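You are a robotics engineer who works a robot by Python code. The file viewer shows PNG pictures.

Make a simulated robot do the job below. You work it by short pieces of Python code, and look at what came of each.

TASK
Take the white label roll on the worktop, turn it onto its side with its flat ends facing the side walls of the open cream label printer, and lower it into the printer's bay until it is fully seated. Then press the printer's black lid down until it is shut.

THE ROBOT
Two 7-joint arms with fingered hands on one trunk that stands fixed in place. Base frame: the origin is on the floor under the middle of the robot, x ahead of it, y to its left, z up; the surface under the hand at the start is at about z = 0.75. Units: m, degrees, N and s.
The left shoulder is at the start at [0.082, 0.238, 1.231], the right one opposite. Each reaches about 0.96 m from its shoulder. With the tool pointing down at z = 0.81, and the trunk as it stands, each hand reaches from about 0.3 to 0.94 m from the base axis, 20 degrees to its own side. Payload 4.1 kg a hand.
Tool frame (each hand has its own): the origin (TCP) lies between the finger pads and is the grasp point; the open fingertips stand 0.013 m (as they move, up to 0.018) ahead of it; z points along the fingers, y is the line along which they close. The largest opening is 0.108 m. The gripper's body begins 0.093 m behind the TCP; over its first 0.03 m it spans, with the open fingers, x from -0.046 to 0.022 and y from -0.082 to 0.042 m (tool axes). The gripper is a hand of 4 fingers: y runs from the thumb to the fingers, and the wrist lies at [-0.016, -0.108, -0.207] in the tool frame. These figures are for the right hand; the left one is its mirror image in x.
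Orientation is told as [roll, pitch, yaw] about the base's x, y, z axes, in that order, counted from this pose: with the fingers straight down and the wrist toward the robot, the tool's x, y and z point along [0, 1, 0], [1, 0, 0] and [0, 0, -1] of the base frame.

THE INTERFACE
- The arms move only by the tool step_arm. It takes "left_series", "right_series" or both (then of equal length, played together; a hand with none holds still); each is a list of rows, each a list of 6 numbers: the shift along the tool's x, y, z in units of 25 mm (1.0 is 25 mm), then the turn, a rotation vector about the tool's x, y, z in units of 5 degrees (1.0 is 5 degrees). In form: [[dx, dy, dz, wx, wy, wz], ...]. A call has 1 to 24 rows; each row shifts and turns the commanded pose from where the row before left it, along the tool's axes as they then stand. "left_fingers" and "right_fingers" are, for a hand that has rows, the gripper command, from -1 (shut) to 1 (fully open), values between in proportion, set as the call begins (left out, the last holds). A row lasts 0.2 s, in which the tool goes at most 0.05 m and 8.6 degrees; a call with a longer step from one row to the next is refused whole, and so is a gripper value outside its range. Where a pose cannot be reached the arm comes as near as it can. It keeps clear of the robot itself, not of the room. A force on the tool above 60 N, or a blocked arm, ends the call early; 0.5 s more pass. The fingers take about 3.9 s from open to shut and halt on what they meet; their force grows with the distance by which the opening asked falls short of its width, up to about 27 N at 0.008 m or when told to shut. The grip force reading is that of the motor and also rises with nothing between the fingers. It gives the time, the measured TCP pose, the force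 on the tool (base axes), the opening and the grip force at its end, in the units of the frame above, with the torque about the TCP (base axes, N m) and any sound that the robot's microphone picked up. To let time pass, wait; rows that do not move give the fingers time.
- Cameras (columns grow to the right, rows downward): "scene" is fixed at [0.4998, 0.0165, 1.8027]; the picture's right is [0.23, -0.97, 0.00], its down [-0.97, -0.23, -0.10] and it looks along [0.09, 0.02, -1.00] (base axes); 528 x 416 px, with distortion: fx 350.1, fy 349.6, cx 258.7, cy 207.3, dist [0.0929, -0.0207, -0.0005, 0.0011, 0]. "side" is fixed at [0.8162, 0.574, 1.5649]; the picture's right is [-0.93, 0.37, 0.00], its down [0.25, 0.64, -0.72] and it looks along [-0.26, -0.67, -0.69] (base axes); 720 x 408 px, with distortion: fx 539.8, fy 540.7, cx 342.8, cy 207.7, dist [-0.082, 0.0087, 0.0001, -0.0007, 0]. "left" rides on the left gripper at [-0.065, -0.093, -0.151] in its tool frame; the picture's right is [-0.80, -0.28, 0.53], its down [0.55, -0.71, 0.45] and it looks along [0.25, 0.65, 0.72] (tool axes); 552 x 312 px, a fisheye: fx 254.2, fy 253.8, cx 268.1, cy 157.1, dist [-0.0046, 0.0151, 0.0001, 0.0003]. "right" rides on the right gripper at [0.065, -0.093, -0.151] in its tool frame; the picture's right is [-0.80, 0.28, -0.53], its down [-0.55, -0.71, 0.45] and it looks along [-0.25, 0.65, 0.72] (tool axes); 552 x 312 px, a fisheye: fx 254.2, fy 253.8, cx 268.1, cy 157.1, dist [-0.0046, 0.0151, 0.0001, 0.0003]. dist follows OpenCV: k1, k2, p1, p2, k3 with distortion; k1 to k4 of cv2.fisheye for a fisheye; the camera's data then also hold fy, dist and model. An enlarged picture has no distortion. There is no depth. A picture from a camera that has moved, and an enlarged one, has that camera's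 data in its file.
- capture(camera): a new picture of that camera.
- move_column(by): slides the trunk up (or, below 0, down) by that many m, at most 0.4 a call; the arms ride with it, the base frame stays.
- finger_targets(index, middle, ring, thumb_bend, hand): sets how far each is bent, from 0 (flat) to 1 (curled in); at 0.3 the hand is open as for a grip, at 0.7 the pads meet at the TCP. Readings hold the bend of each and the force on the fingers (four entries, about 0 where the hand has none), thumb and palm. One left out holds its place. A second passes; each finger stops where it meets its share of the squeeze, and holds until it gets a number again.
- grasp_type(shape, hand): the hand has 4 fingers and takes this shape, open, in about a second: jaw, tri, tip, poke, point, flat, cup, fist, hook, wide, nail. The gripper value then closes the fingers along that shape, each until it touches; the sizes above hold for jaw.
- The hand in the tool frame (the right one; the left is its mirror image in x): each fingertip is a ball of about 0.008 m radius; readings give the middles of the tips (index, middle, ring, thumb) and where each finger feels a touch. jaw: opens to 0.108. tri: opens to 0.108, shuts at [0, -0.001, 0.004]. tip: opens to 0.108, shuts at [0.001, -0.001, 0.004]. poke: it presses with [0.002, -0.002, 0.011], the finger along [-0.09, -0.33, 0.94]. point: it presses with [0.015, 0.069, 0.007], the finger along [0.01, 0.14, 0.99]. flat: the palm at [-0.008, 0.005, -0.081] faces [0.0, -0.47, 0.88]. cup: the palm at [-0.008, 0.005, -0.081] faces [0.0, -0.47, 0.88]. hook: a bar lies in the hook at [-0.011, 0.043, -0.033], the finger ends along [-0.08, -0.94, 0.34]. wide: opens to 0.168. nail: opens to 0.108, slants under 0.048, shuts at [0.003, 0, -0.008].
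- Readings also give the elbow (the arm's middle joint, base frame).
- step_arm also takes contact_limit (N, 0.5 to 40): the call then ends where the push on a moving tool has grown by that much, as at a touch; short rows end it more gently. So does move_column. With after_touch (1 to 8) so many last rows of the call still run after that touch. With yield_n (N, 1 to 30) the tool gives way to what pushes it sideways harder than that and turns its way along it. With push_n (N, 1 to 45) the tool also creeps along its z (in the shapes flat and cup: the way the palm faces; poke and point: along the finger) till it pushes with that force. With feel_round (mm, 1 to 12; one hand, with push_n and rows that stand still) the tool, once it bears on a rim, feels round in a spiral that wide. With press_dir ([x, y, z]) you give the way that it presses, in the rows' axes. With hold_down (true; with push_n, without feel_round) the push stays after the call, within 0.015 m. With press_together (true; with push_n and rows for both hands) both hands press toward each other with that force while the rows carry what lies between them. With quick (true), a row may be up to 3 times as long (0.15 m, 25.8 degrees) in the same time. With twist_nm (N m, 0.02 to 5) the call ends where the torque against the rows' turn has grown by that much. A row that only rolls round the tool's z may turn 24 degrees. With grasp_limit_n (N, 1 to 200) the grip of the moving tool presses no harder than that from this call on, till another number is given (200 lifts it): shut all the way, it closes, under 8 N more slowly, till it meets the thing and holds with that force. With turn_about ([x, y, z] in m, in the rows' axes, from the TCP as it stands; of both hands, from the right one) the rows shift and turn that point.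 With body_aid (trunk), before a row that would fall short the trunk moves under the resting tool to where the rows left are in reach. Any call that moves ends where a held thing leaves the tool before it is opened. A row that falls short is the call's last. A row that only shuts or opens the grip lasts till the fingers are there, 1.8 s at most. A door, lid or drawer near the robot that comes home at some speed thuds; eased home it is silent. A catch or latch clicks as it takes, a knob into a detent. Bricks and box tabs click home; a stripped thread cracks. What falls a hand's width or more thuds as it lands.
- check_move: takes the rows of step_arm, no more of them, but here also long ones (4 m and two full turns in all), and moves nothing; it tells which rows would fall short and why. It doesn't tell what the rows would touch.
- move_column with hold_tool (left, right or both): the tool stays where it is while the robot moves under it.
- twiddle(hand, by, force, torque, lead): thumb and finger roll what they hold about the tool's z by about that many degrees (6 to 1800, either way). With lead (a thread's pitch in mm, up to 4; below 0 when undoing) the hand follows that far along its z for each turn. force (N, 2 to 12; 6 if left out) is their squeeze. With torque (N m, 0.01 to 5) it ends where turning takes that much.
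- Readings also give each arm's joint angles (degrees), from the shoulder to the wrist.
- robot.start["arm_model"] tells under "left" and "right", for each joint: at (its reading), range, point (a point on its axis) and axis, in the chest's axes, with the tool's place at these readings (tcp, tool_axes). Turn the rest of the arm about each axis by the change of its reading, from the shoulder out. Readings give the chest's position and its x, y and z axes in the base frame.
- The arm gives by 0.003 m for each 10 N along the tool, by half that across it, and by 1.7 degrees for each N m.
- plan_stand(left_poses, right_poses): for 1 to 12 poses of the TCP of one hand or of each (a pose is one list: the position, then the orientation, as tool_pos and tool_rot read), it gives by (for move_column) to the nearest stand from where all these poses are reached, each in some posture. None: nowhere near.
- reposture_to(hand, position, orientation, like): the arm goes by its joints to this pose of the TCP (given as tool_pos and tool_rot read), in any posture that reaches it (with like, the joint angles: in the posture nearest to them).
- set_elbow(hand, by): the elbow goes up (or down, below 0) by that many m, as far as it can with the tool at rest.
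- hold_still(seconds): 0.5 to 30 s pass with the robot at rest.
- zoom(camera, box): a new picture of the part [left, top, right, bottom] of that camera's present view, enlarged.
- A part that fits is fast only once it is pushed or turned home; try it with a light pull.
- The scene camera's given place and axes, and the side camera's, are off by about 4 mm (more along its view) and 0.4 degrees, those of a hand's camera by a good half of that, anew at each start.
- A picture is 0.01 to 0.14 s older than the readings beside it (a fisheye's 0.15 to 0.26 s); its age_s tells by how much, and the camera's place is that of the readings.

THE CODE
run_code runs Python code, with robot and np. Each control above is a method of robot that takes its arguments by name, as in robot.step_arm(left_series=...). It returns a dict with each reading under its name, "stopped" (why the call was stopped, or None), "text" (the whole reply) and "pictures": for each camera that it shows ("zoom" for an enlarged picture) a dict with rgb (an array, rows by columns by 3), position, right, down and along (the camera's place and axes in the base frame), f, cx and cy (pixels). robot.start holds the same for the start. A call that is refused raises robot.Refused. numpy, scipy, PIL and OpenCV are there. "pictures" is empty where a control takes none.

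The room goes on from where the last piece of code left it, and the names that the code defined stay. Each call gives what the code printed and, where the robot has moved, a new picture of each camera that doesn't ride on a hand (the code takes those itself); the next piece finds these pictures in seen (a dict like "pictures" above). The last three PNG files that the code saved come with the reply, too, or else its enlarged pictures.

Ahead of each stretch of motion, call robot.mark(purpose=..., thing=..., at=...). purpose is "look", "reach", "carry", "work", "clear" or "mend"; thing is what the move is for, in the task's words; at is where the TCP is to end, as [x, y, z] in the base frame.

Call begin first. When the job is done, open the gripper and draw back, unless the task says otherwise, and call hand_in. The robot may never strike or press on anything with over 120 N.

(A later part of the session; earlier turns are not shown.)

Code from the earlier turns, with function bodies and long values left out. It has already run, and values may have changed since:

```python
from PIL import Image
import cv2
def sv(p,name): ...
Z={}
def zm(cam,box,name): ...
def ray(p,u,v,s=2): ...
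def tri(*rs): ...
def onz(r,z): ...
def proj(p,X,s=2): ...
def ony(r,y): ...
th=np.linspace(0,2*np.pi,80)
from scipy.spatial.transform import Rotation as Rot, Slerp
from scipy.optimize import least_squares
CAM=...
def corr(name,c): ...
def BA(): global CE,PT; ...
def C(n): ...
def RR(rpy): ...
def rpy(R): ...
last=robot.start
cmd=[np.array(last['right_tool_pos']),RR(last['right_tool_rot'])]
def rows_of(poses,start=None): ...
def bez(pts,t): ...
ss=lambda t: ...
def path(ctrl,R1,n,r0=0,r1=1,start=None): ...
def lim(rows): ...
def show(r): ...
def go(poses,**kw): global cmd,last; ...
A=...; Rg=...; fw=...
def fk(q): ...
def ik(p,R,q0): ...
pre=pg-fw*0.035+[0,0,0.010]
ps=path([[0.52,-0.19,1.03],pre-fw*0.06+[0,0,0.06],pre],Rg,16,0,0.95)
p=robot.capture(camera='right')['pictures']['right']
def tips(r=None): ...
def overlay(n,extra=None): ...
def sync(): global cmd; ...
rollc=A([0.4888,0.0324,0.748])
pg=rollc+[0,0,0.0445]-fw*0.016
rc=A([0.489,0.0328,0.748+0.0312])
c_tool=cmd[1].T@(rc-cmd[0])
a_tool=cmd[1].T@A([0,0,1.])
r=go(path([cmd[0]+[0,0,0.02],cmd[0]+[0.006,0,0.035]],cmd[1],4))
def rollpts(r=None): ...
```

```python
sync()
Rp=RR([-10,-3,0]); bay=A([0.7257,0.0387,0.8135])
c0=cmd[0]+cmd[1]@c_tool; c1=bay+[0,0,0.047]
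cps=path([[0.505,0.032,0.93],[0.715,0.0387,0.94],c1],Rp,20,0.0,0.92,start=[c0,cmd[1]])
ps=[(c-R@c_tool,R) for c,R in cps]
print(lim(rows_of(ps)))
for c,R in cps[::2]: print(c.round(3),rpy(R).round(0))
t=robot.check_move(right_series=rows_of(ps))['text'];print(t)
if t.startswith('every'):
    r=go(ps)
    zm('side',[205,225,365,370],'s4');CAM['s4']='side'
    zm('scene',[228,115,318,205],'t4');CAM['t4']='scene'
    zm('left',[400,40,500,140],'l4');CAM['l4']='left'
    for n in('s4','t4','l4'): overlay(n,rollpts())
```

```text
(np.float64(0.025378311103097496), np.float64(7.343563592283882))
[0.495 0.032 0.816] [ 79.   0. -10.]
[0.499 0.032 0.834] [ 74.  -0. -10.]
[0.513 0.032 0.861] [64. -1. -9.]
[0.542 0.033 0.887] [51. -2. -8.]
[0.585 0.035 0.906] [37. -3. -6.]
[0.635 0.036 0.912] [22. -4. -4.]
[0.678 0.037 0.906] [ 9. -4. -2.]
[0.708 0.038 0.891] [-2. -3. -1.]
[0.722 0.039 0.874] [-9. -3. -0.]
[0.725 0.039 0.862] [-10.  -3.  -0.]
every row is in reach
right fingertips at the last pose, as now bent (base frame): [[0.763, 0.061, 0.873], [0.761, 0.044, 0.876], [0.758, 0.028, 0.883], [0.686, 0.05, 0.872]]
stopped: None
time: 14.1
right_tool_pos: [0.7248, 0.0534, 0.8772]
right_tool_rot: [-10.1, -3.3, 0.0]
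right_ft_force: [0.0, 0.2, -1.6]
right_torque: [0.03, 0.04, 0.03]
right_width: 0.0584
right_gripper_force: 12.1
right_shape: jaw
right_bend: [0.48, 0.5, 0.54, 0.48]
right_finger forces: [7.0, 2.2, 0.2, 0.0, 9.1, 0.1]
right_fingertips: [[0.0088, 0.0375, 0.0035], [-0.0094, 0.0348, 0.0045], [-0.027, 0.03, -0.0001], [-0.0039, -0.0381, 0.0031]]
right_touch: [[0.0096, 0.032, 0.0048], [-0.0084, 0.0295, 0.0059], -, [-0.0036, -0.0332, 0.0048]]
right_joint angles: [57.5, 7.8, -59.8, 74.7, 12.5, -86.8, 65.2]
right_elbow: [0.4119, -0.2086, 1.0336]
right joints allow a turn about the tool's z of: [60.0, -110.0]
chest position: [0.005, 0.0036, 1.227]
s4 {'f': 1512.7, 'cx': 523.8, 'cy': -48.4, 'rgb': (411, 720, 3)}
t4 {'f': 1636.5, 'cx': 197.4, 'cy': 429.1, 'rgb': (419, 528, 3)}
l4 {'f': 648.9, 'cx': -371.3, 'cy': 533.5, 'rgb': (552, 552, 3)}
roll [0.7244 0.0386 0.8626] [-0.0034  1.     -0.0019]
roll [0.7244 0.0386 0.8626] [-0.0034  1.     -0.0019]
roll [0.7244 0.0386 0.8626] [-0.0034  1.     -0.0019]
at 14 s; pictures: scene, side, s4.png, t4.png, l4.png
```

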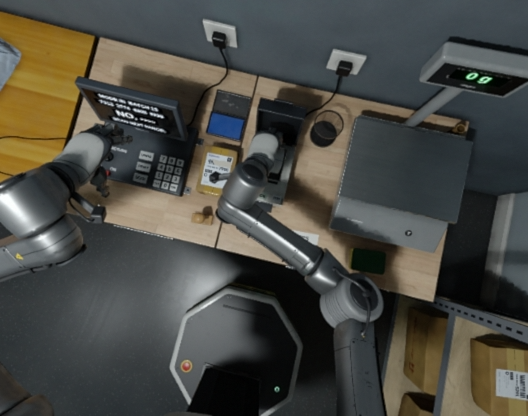

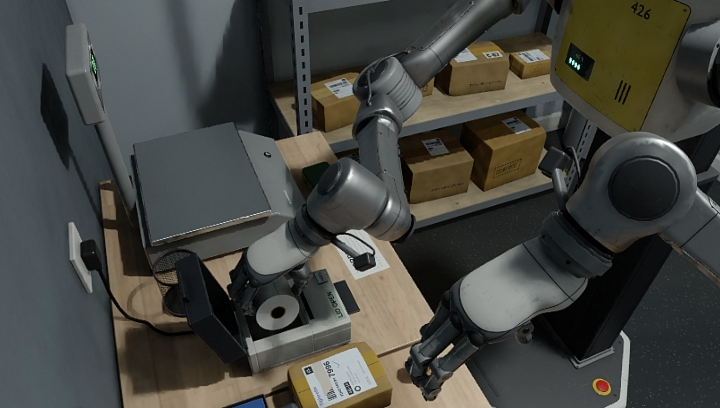

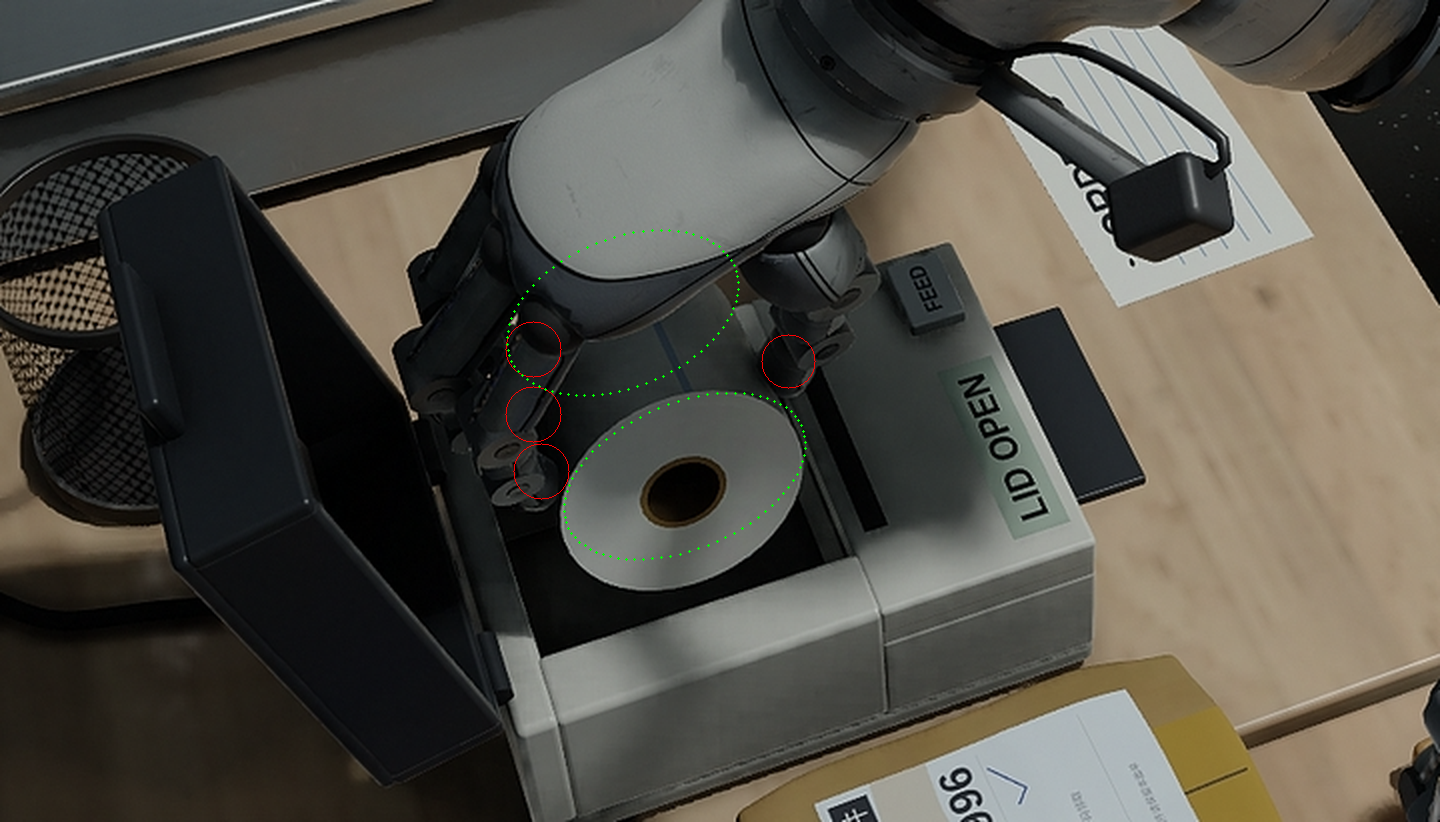

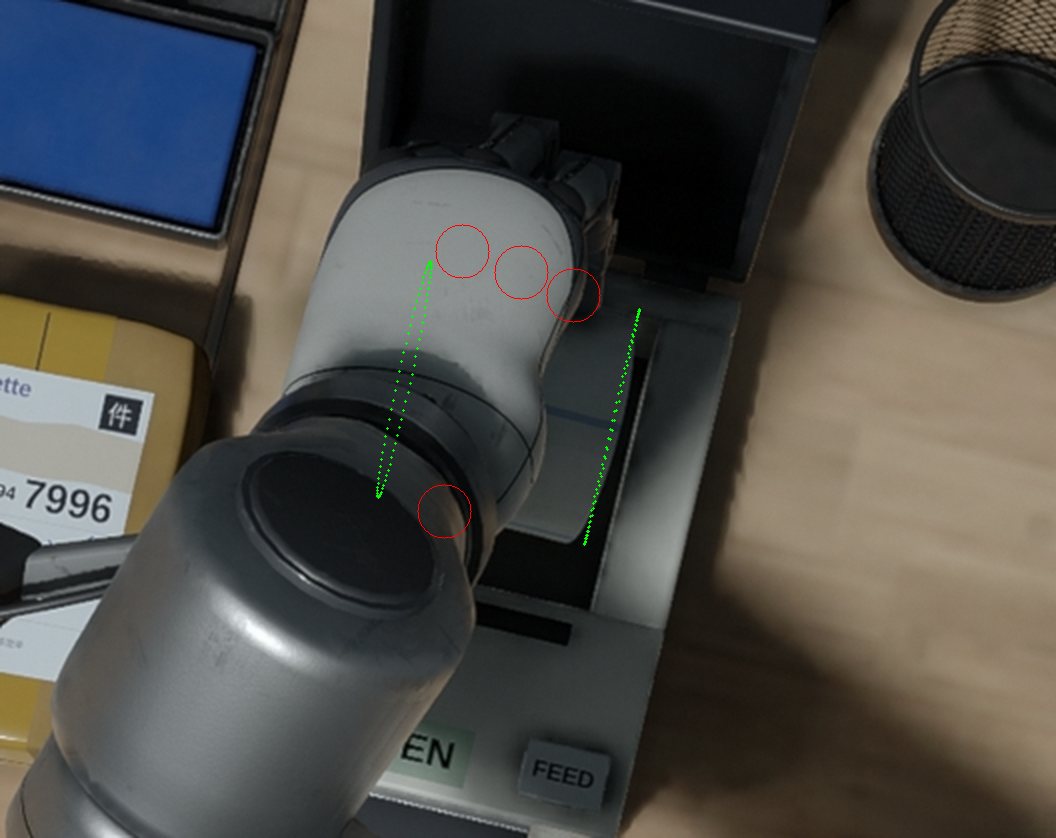

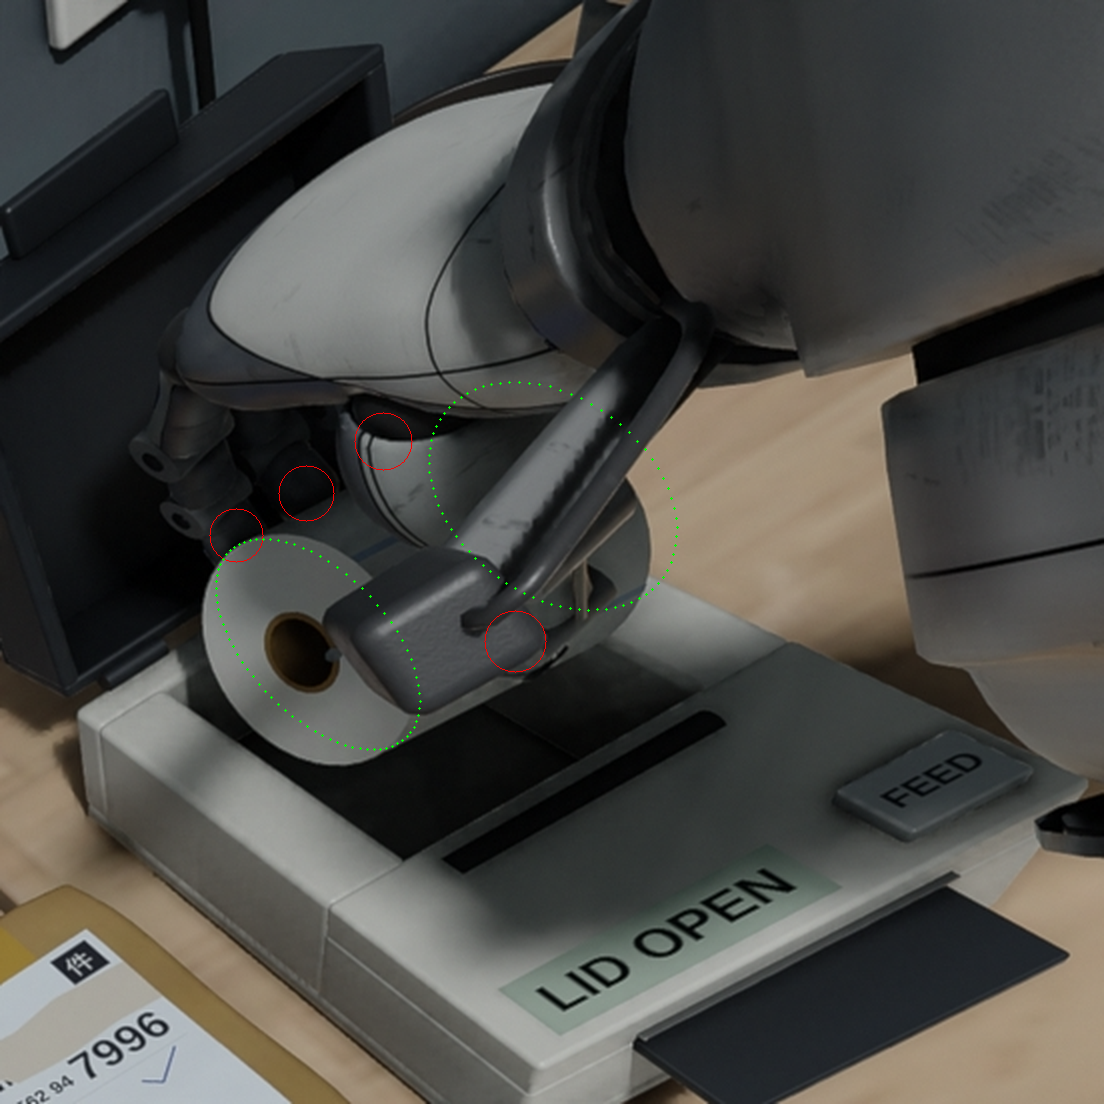

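```python
def edgepts(n,cen,angs,rmin,rmax):
    g=cv2.resize(Z[n]['rgb'],None,fx=2,fy=2,interpolation=cv2.INTER_CUBIC).astype(float).mean(2); g=cv2.GaussianBlur(g,(0,0),1.2)
    from scipy.ndimage import map_coordinates
    out=[]
    for a in np.radians(angs):
        rr=np.arange(rmin,rmax,.5); u=cen[0]+rr*np.cos(a); v=cen[1]+rr*np.sin(a)
        s=map_coordinates(g,[v,u],order=1); d=np.gradient(s)
        idx=np.where(d<-1.6)[0]
        if len(idx)==0: continue
        i=idx[0]; i=i+np.argmin(d[i:i+10]); out.append((u[i],v[i]))
    return A(out)
E={'s4':edgepts('s4',(683,491),np.arange(0,360,8),80,140),'l4':edgepts('l4',(302,652),np.arange(50,290,8),70,150)}
def fitface(E,c0):
    def f(x):
        c=x[:3]; a=A([x[3],1,x[4]]); a/=np.linalg.norm(a); res=[]
        for n,pts in E.items():
            q=C(n)
            for u,v in pts:
                o,d=ray(q,u,v); X=o+d*((c-o)@a)/(d@a); res.append((np.linalg.norm(X-c)-0.035)*1000)
        return res
    s=least_squares(f,np.r_[c0,0,0.1],loss='cauchy',f_scale=0.3,x_scale=[1e-3]*3+[.02]*2); a=A([s.x[3],1,s.x[4]]);a/=np.linalg.norm(a)
    print('med res',np.median(np.abs(s.fun))); return s.x[:3],a
fc,ax=fitface(E,[0.725,0.07,0.86]); print(fc,ax,np.degrees(np.arcsin(ax[[0,2]])),'centre',fc-0.0312*ax)
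print(tri(ray(C('s4'),683,491),ray(C('l4'),302,652)))
sync(); c_tool=cmd[1].T@(fc-0.0312*ax-cmd[0]); a_tool=cmd[1].T@ax; print(c_tool,a_tool)
zm('right',[170,130,330,310],'r4');CAM['r4']='right'
zm('scene',[228,115,318,205],'t4');zm('side',[205,225,365,370],'s4')
for n in('s4','t4','r4'): overlay(n,rollpts())
```

```text
med res 0.16161702575623327
[0.7261 0.0719 0.8602] [-0.0069  0.9815  0.1915] [-0.3939 11.0407] centre [0.7263 0.0413 0.8542]
(array([0.7261, 0.0711, 0.8595]), [0.0003, 0.0003])
[-0.0079  0.0002  0.0248] [ 0.9327  0.0042 -0.3607]
r4 {'f': 655.1, 'cx': 336.0, 'cy': 73.7, 'rgb': (552, 552, 3)}
t4 {'f': 1636.5, 'cx': 197.4, 'cy': 429.1, 'rgb': (419, 528, 3)}
s4 {'f': 1512.7, 'cx': 523.8, 'cy': -48.4, 'rgb': (411, 720, 3)}
roll [0.7263 0.0413 0.8542] [-0.0069  0.9815  0.1915]
roll [0.7263 0.0413 0.8542] [-0.0069  0.9815  0.1915]
roll [0.7263 0.0413 0.8542] [-0.0069  0.9815  0.1915]
at 14 s; pictures: s4.png, t4.png, r4.png
```

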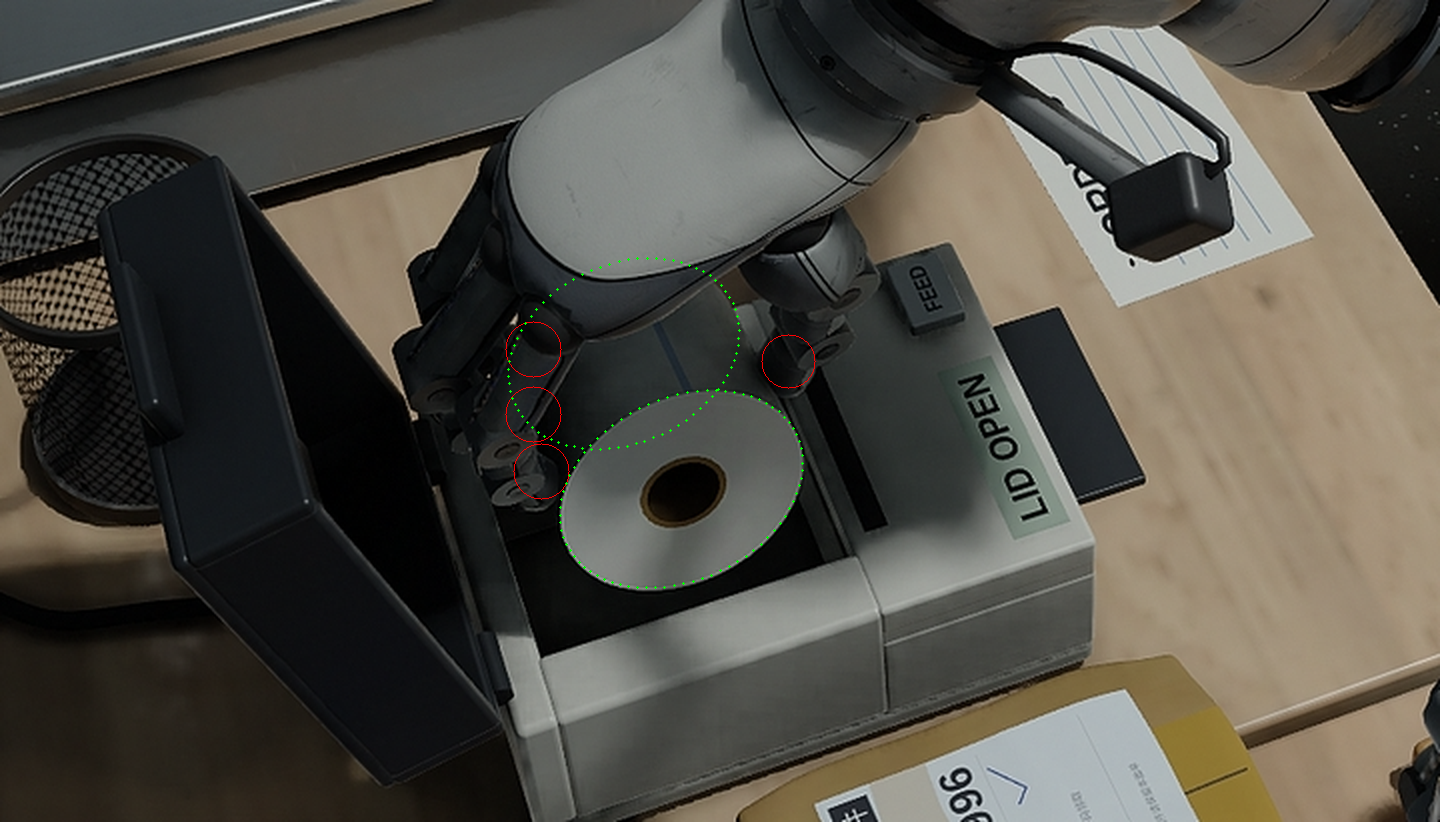

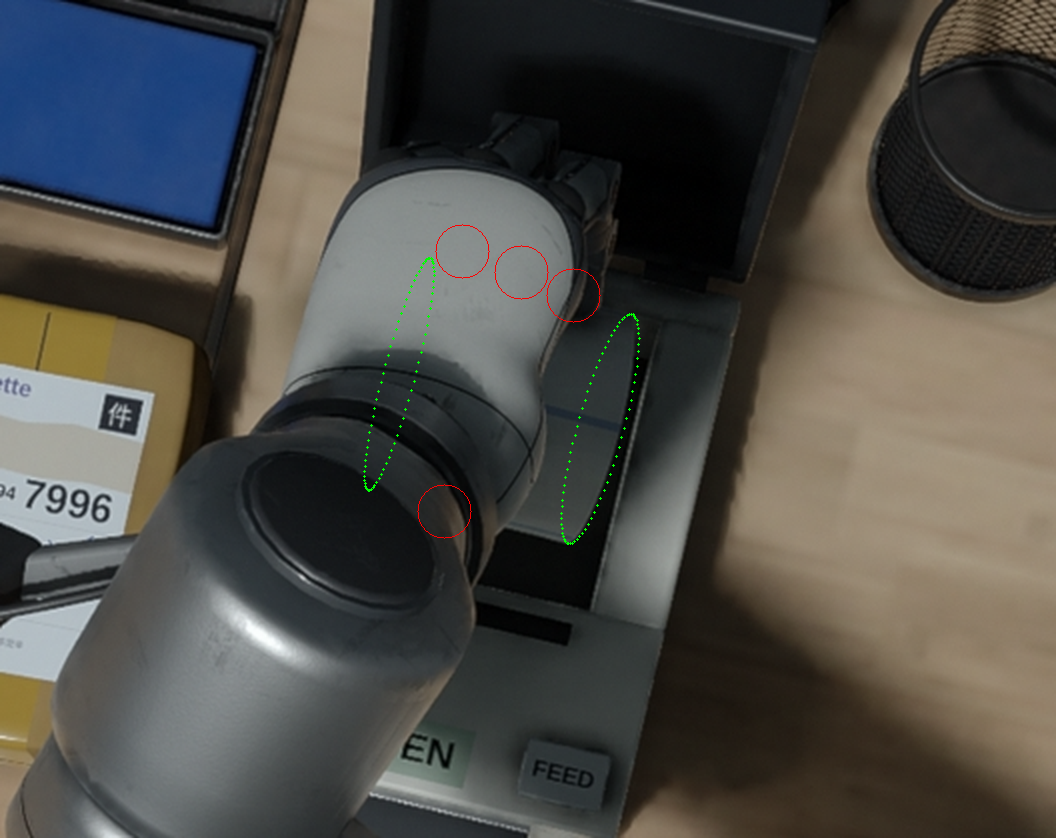

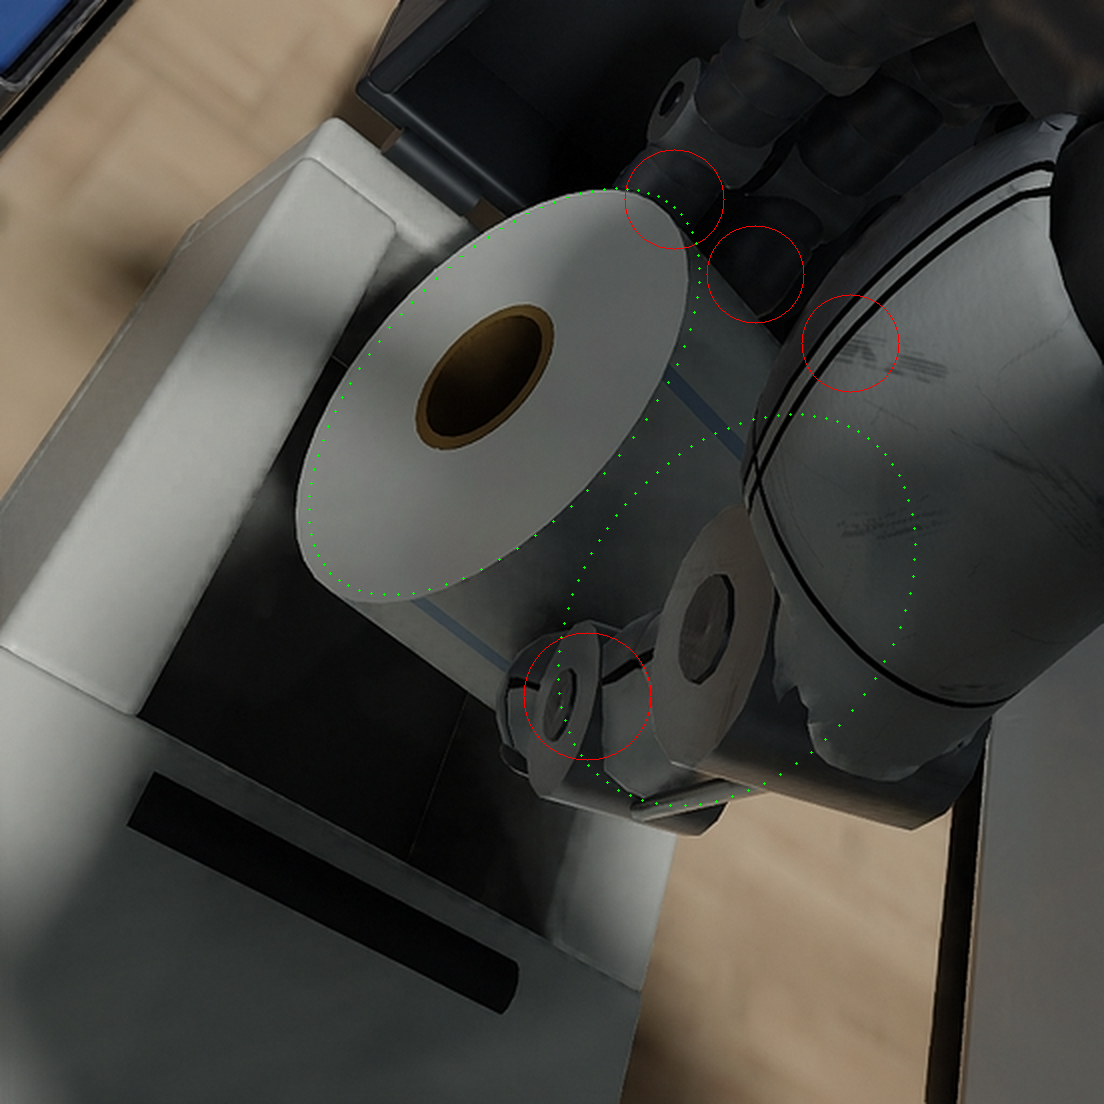

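```python
sync()
c0=cmd[0]+cmd[1]@c_tool
Rp=RR([-21,-3,0]); print(Rp@a_tool)
sl=Slerp([0,1],Rot.from_matrix([cmd[1],Rp]))
tgt=A([0.7267,0.0384,0.822])
fr=[0.25,0.65,0.92,1,1,1]; fz=[0.02,0.12,0.33,0.62,0.88,1]
ps=[]
for a,b in zip(fr,fz):
    R=sl(a).as_matrix(); c=c0+(tgt-c0)*A([a,a,b]); ps.append((c-R@c_tool,R))
t=robot.check_move(right_series=rows_of(ps+[(ps[-1][0]-[0,0,0.028],Rp)]))['text'];print(t)
if t.startswith('every'):
    robot.mark(purpose='carry',thing='white label roll',at=[float(v) for v in ps[-1][0]-[0,0,0.026]])
    r=go(ps)
    zm('side',[205,225,365,370],'s5');CAM['s5']='side'
    zm('left',[400,40,500,140],'l5');CAM['l5']='left'
    zm('right',[170,130,330,310],'r5');CAM['r5']='right'
    for n in('s5','l5','r5'): overlay(n,rollpts())
```

```text
[0.004  1.     0.0028]
every row is in reach
right fingertips at the last pose, as now bent (base frame): [[0.763, 0.063, 0.808], [0.761, 0.045, 0.815], [0.755, 0.03, 0.824], [0.687, 0.051, 0.81]]
stopped: None
time: 15.8
right_tool_pos: [0.7268, 0.0555, 0.8413]
right_tool_rot: [-20.9, -2.8, 0.1]
right_ft_force: [-0.3, -0.4, -1.1]
right_torque: [0.03, -0.02, -0.01]
right_width: 0.0581
right_gripper_force: 12.1
right_shape: jaw
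right_bend: [0.48, 0.5, 0.54, 0.49]
right_finger forces: [7.0, 2.2, 0.0, 0.1, 8.8, 0.0]
right_fingertips: [[0.0105, 0.0371, 0.0037], [-0.0094, 0.0348, 0.0045], [-0.027, 0.03, -0.0001], [-0.0039, -0.0381, 0.0031]]
right_touch: [[0.0104, 0.0315, 0.0056], [-0.0094, 0.0287, 0.0058], -, [-0.0024, -0.0348, 0.0045]]
right_joint angles: [59.8, 2.2, -65.9, 62.5, 10.8, -87.3, 63.5]
right_elbow: [0.4086, -0.1636, 1.037]
right joints allow a turn about the tool's z of: [40.0, -100.0]
chest position: [0.005, 0.0038, 1.227]
s5 {'f': 1512.7, 'cx': 523.8, 'cy': -48.4, 'rgb': (411, 720, 3)}
l5 {'f': 648.9, 'cx': -371.3, 'cy': 533.5, 'rgb': (552, 552, 3)}
r5 {'f': 655.1, 'cx': 336.0, 'cy': 73.7, 'rgb': (552, 552, 3)}
roll [0.728  0.0393 0.821 ] [0.0022 1.     0.0045]
roll [0.728  0.0393 0.821 ] [0.0022 1.     0.0045]
roll [0.728  0.0393 0.821 ] [0.0022 1.     0.0045]
at 16 s; pictures: scene, side, s5.png, l5.png, r5.png
```

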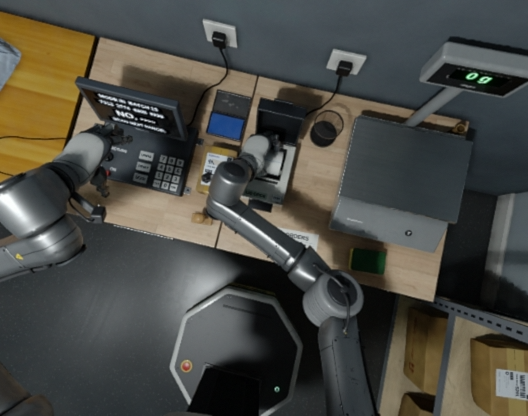

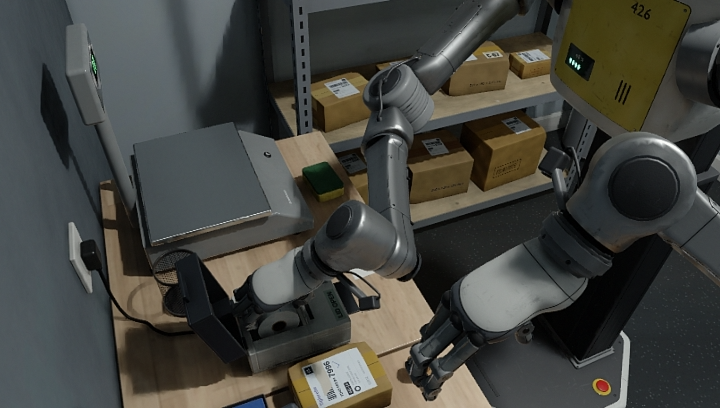

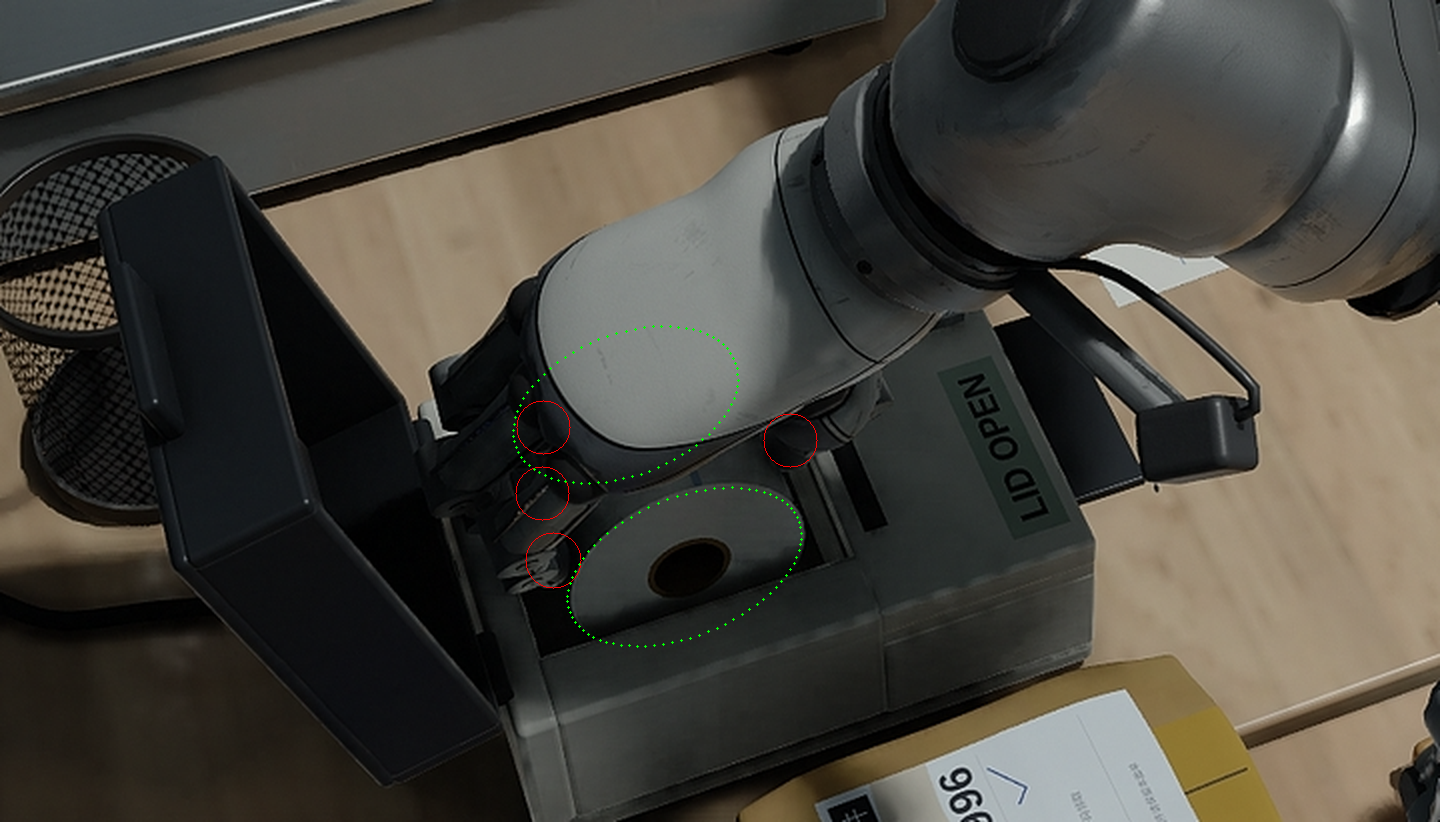

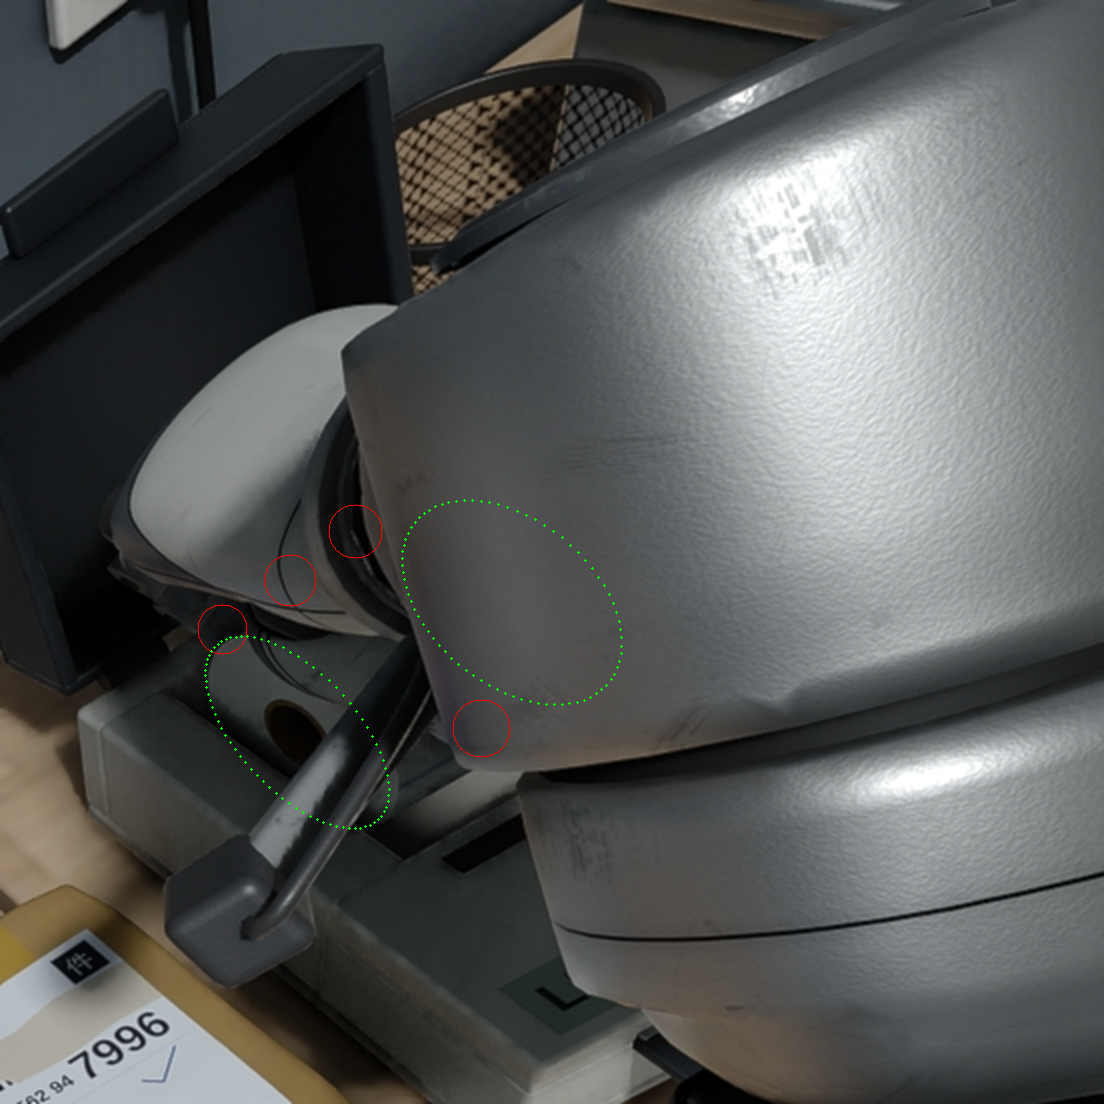

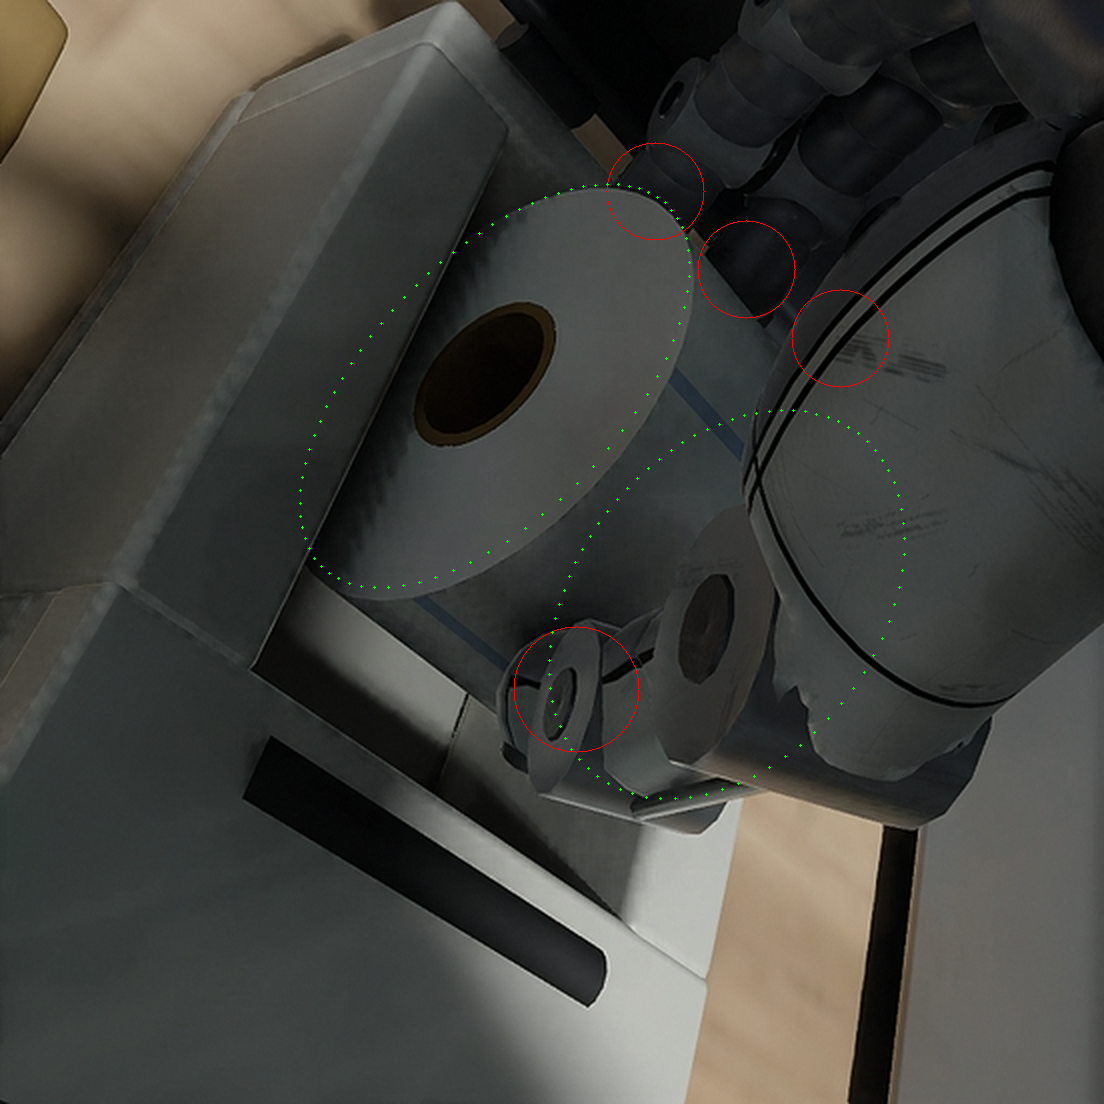

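```python
sync()
p0=cmd[0].copy()
ps=[(p0+A([-0.0015,-0.0007,0])*min(1,k/3)-[0,0,0.0035*k],cmd[1]) for k in range(1,10)]
r=go(ps,contact_limit=4)
zm('side',[205,225,365,370],'s6');CAM['s6']='side'
zm('right',[170,130,330,310],'r6');CAM['r6']='right'
for n in('s6','r6'): overlay(n,rollpts())
print(tips())
```

```text
stopped: stopped in row 8 (right hand): the force on the tool changed by as much as was asked; the commanded pose now lies on the row's line, as far along as the tool got
time: 17.9
right_tool_pos: [0.7255, 0.0543, 0.8184]
right_tool_rot: [-20.9, -2.8, 0.1]
right_ft_force: [1.7, 0.8, -1.4]
right_torque: [0.03, 0.02, 0.03]
right_width: 0.0576
right_gripper_force: 12.2
right_shape: jaw
right_bend: [0.47, 0.49, 0.54, 0.5]
right_finger forces: [9.2, 2.6, 0.1, 0.0, 12.8, 0.0]
right_fingertips: [[0.0085, 0.038, 0.0044], [-0.0098, 0.0353, 0.0038], [-0.027, 0.03, -0.0001], [-0.0037, -0.0375, 0.0025]]
right_touch: [[0.0098, 0.0343, 0.0045], [-0.0089, 0.0301, 0.0059], -, [-0.0035, -0.0346, 0.0032]]
right_joint angles: [58.4, 1.5, -66.7, 60.2, 9.7, -85.0, 64.3]
right_elbow: [0.4015, -0.1614, 1.0285]
right joints allow a turn about the tool's z of: [30.0, -90.0]
chest position: [0.005, 0.0038, 1.227]
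stopped in row 8 (right hand): the force on the tool changed by as much as was asked; the commanded pose now lies on the row's line, as far along as the tool got
s6 {'f': 1512.7, 'cx': 523.8, 'cy': -48.4, 'rgb': (411, 720, 3)}
r6 {'f': 655.1, 'cx': 336.0, 'cy': 73.7, 'rgb': (552, 552, 3)}
roll [0.7267 0.0381 0.7981] [0.0022 1.     0.0045]
roll [0.7267 0.0381 0.7981] [0.0022 1.     0.0045]
[[0.7638 0.0607 0.8131]
 [0.7608 0.0439 0.8201]
 [0.755  0.0292 0.8296]
 [0.6881 0.0499 0.8156]]
at 18 s; pictures: scene, side, s6.png, r6.png
```

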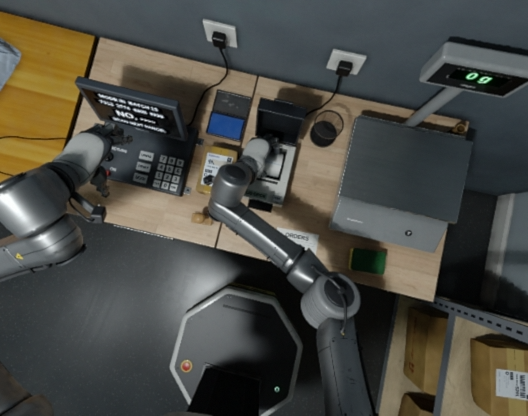

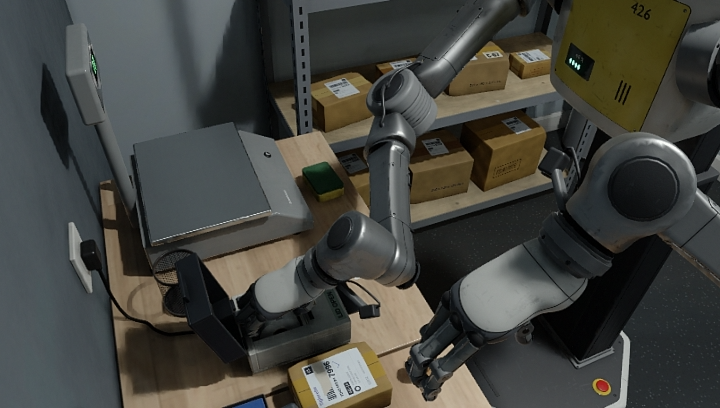

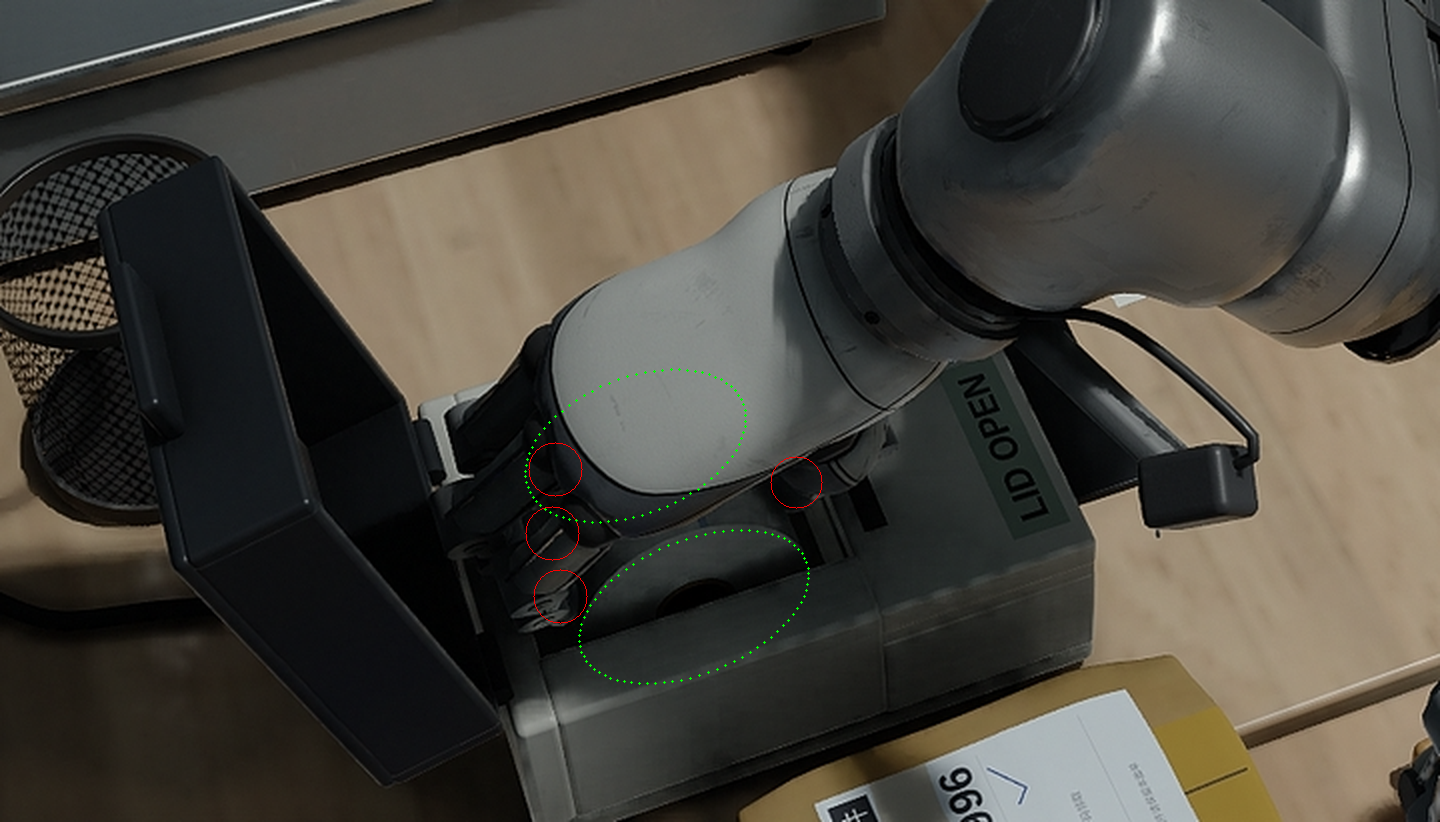

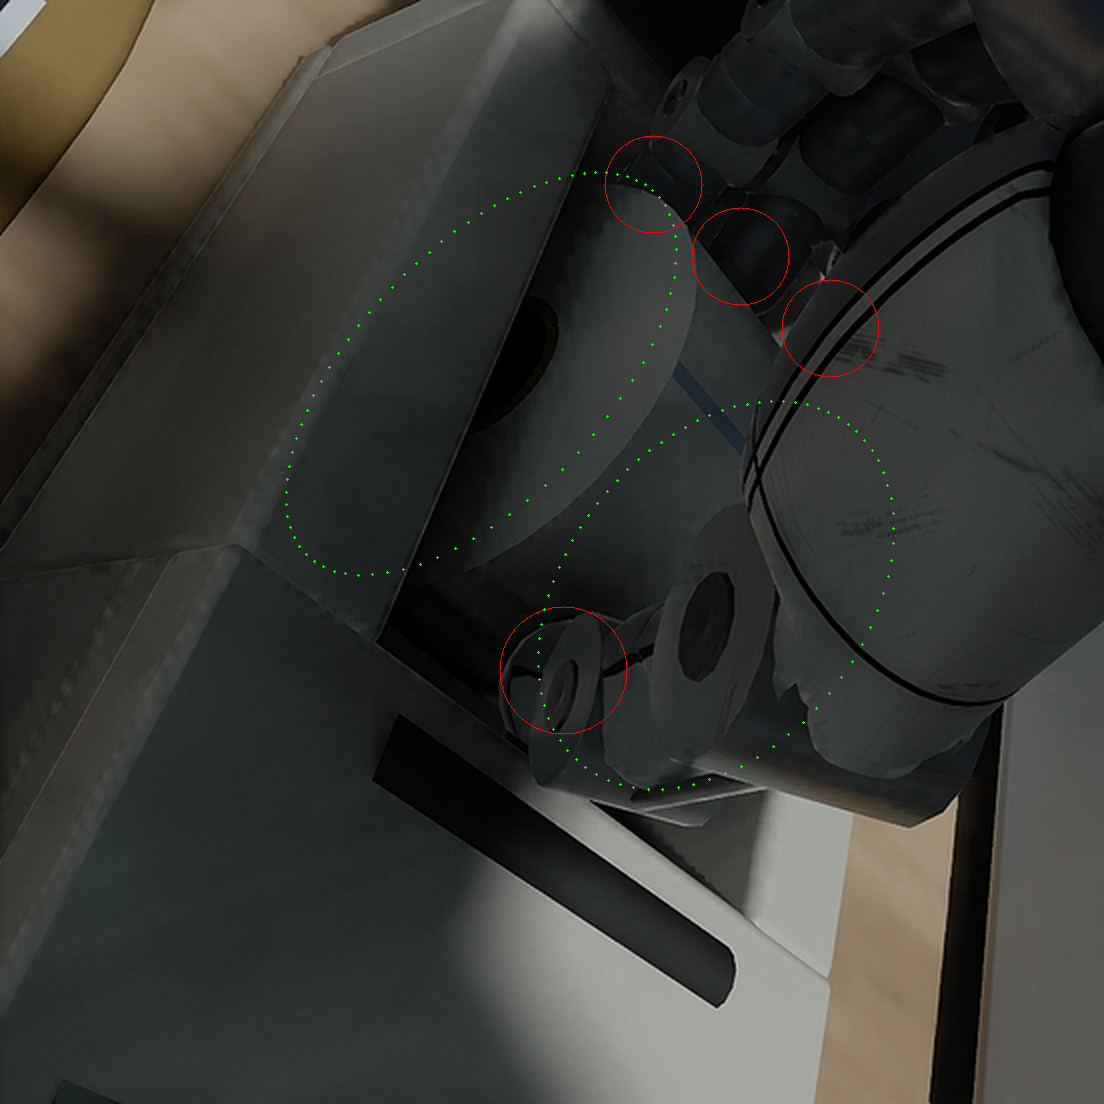

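```python
sync()
robot.mark(purpose='clear',thing='white label roll',at=[0.728,0.047,0.94])
p0=cmd[0].copy()
r=go([(p0+[0.0005,0,0.0005],cmd[1]),(p0+[0.0005,0,0.001],cmd[1])],right_fingers=0.19)
```

```text
stopped: None
time: 19.6
right_tool_pos: [0.7259, 0.0551, 0.8195]
right_tool_rot: [-20.9, -2.8, 0.2]
right_ft_force: [-0.3, -1.2, -0.2]
right_torque: [-0.02, -0.04, 0.07]
right_width: 0.0617
right_gripper_force: 0.0
right_shape: jaw
right_bend: [0.47, 0.47, 0.52, 0.48]
right_finger forces: [5.5, 0.0, 0.1, 0.1, 5.2, 0.0]
right_fingertips: [[0.0085, 0.038, 0.0044], [-0.01, 0.0384, 0.0036], [-0.0269, 0.0327, 0.0003], [-0.0037, -0.0375, 0.0025]]
right_touch: [[0.0102, 0.0458, 0.0023], -, -, [-0.0009, -0.0465, 0.0051]]
right_joint angles: [58.6, 1.3, -66.8, 59.9, 9.7, -84.9, 64.2]
right_elbow: [0.4015, -0.1638, 1.0269]
right joints allow a turn about the tool's z of: [30.0, -90.0]
chest position: [0.0047, 0.0036, 1.227]
at 20 s; pictures: scene, side
```

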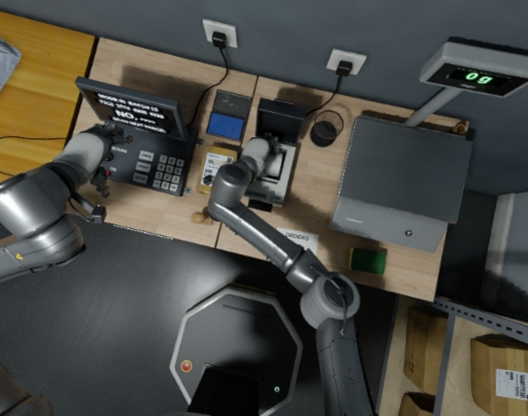

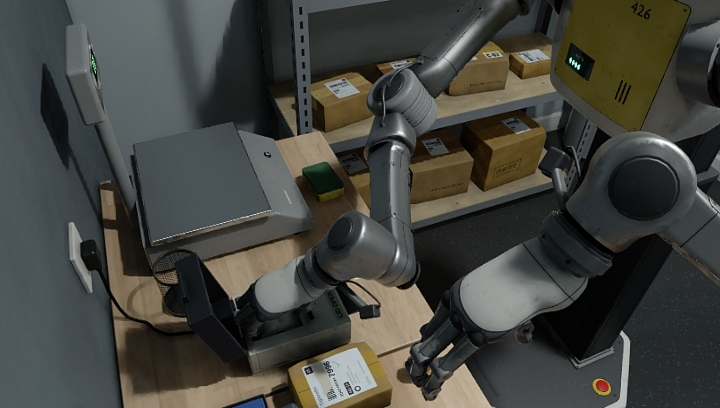

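```python
sync()
ps=path([cmd[0]+[0,0,0.02],cmd[0]+[0,0,0.08],[0.728,0.047,0.94]],RR([0,0,0]),9,0.3,1.0)
print(lim(rows_of(ps)))
r=go(ps)
zm('side',[205,225,365,370],'s7');CAM['s7']='side'
zm('left',[400,40,500,140],'l7');CAM['l7']='left'
zm('right',[150,90,350,310],'r7');CAM['r7']='right'
```

```text
(np.float64(0.02242628314590278), np.float64(4.915107550022549))
stopped: None
time: 21.9
right_tool_pos: [0.7292, 0.0466, 0.9399]
right_tool_rot: [0.3, -0.2, 0.0]
right_ft_force: [-0.1, 1.0, 0.3]
right_torque: [0.0, 0.0, 0.0]
right_width: 0.064
right_gripper_force: 0.0
right_shape: jaw
right_bend: [0.46, 0.46, 0.47, 0.47]
right_finger forces: [0.1, 0.0, 0.0, 0.0, 0.0, 0.0]
right_fingertips: [[0.008, 0.0401, 0.0042], [-0.01, 0.0406, 0.0035], [-0.0285, 0.04, 0.0], [-0.0037, -0.0402, 0.0026]]
right_joint angles: [57.6, 10.5, -48.9, 82.7, 18.9, -89.4, 61.9]
right_elbow: [0.4208, -0.2265, 1.0413]
right joints allow a turn about the tool's z of: [70.0, -110.0]
chest position: [0.0052, 0.0024, 1.2285]
s7 {'f': 1512.7, 'cx': 523.8, 'cy': -48.4, 'rgb': (411, 720, 3)}
l7 {'f': 648.9, 'cx': -371.3, 'cy': 533.5, 'rgb': (552, 552, 3)}
r7 {'f': 528.8, 'cx': 327.6, 'cy': 154.7, 'rgb': (552, 552, 3)}
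at 22 s; pictures: scene, side, s7.png, l7.png, r7.png
```

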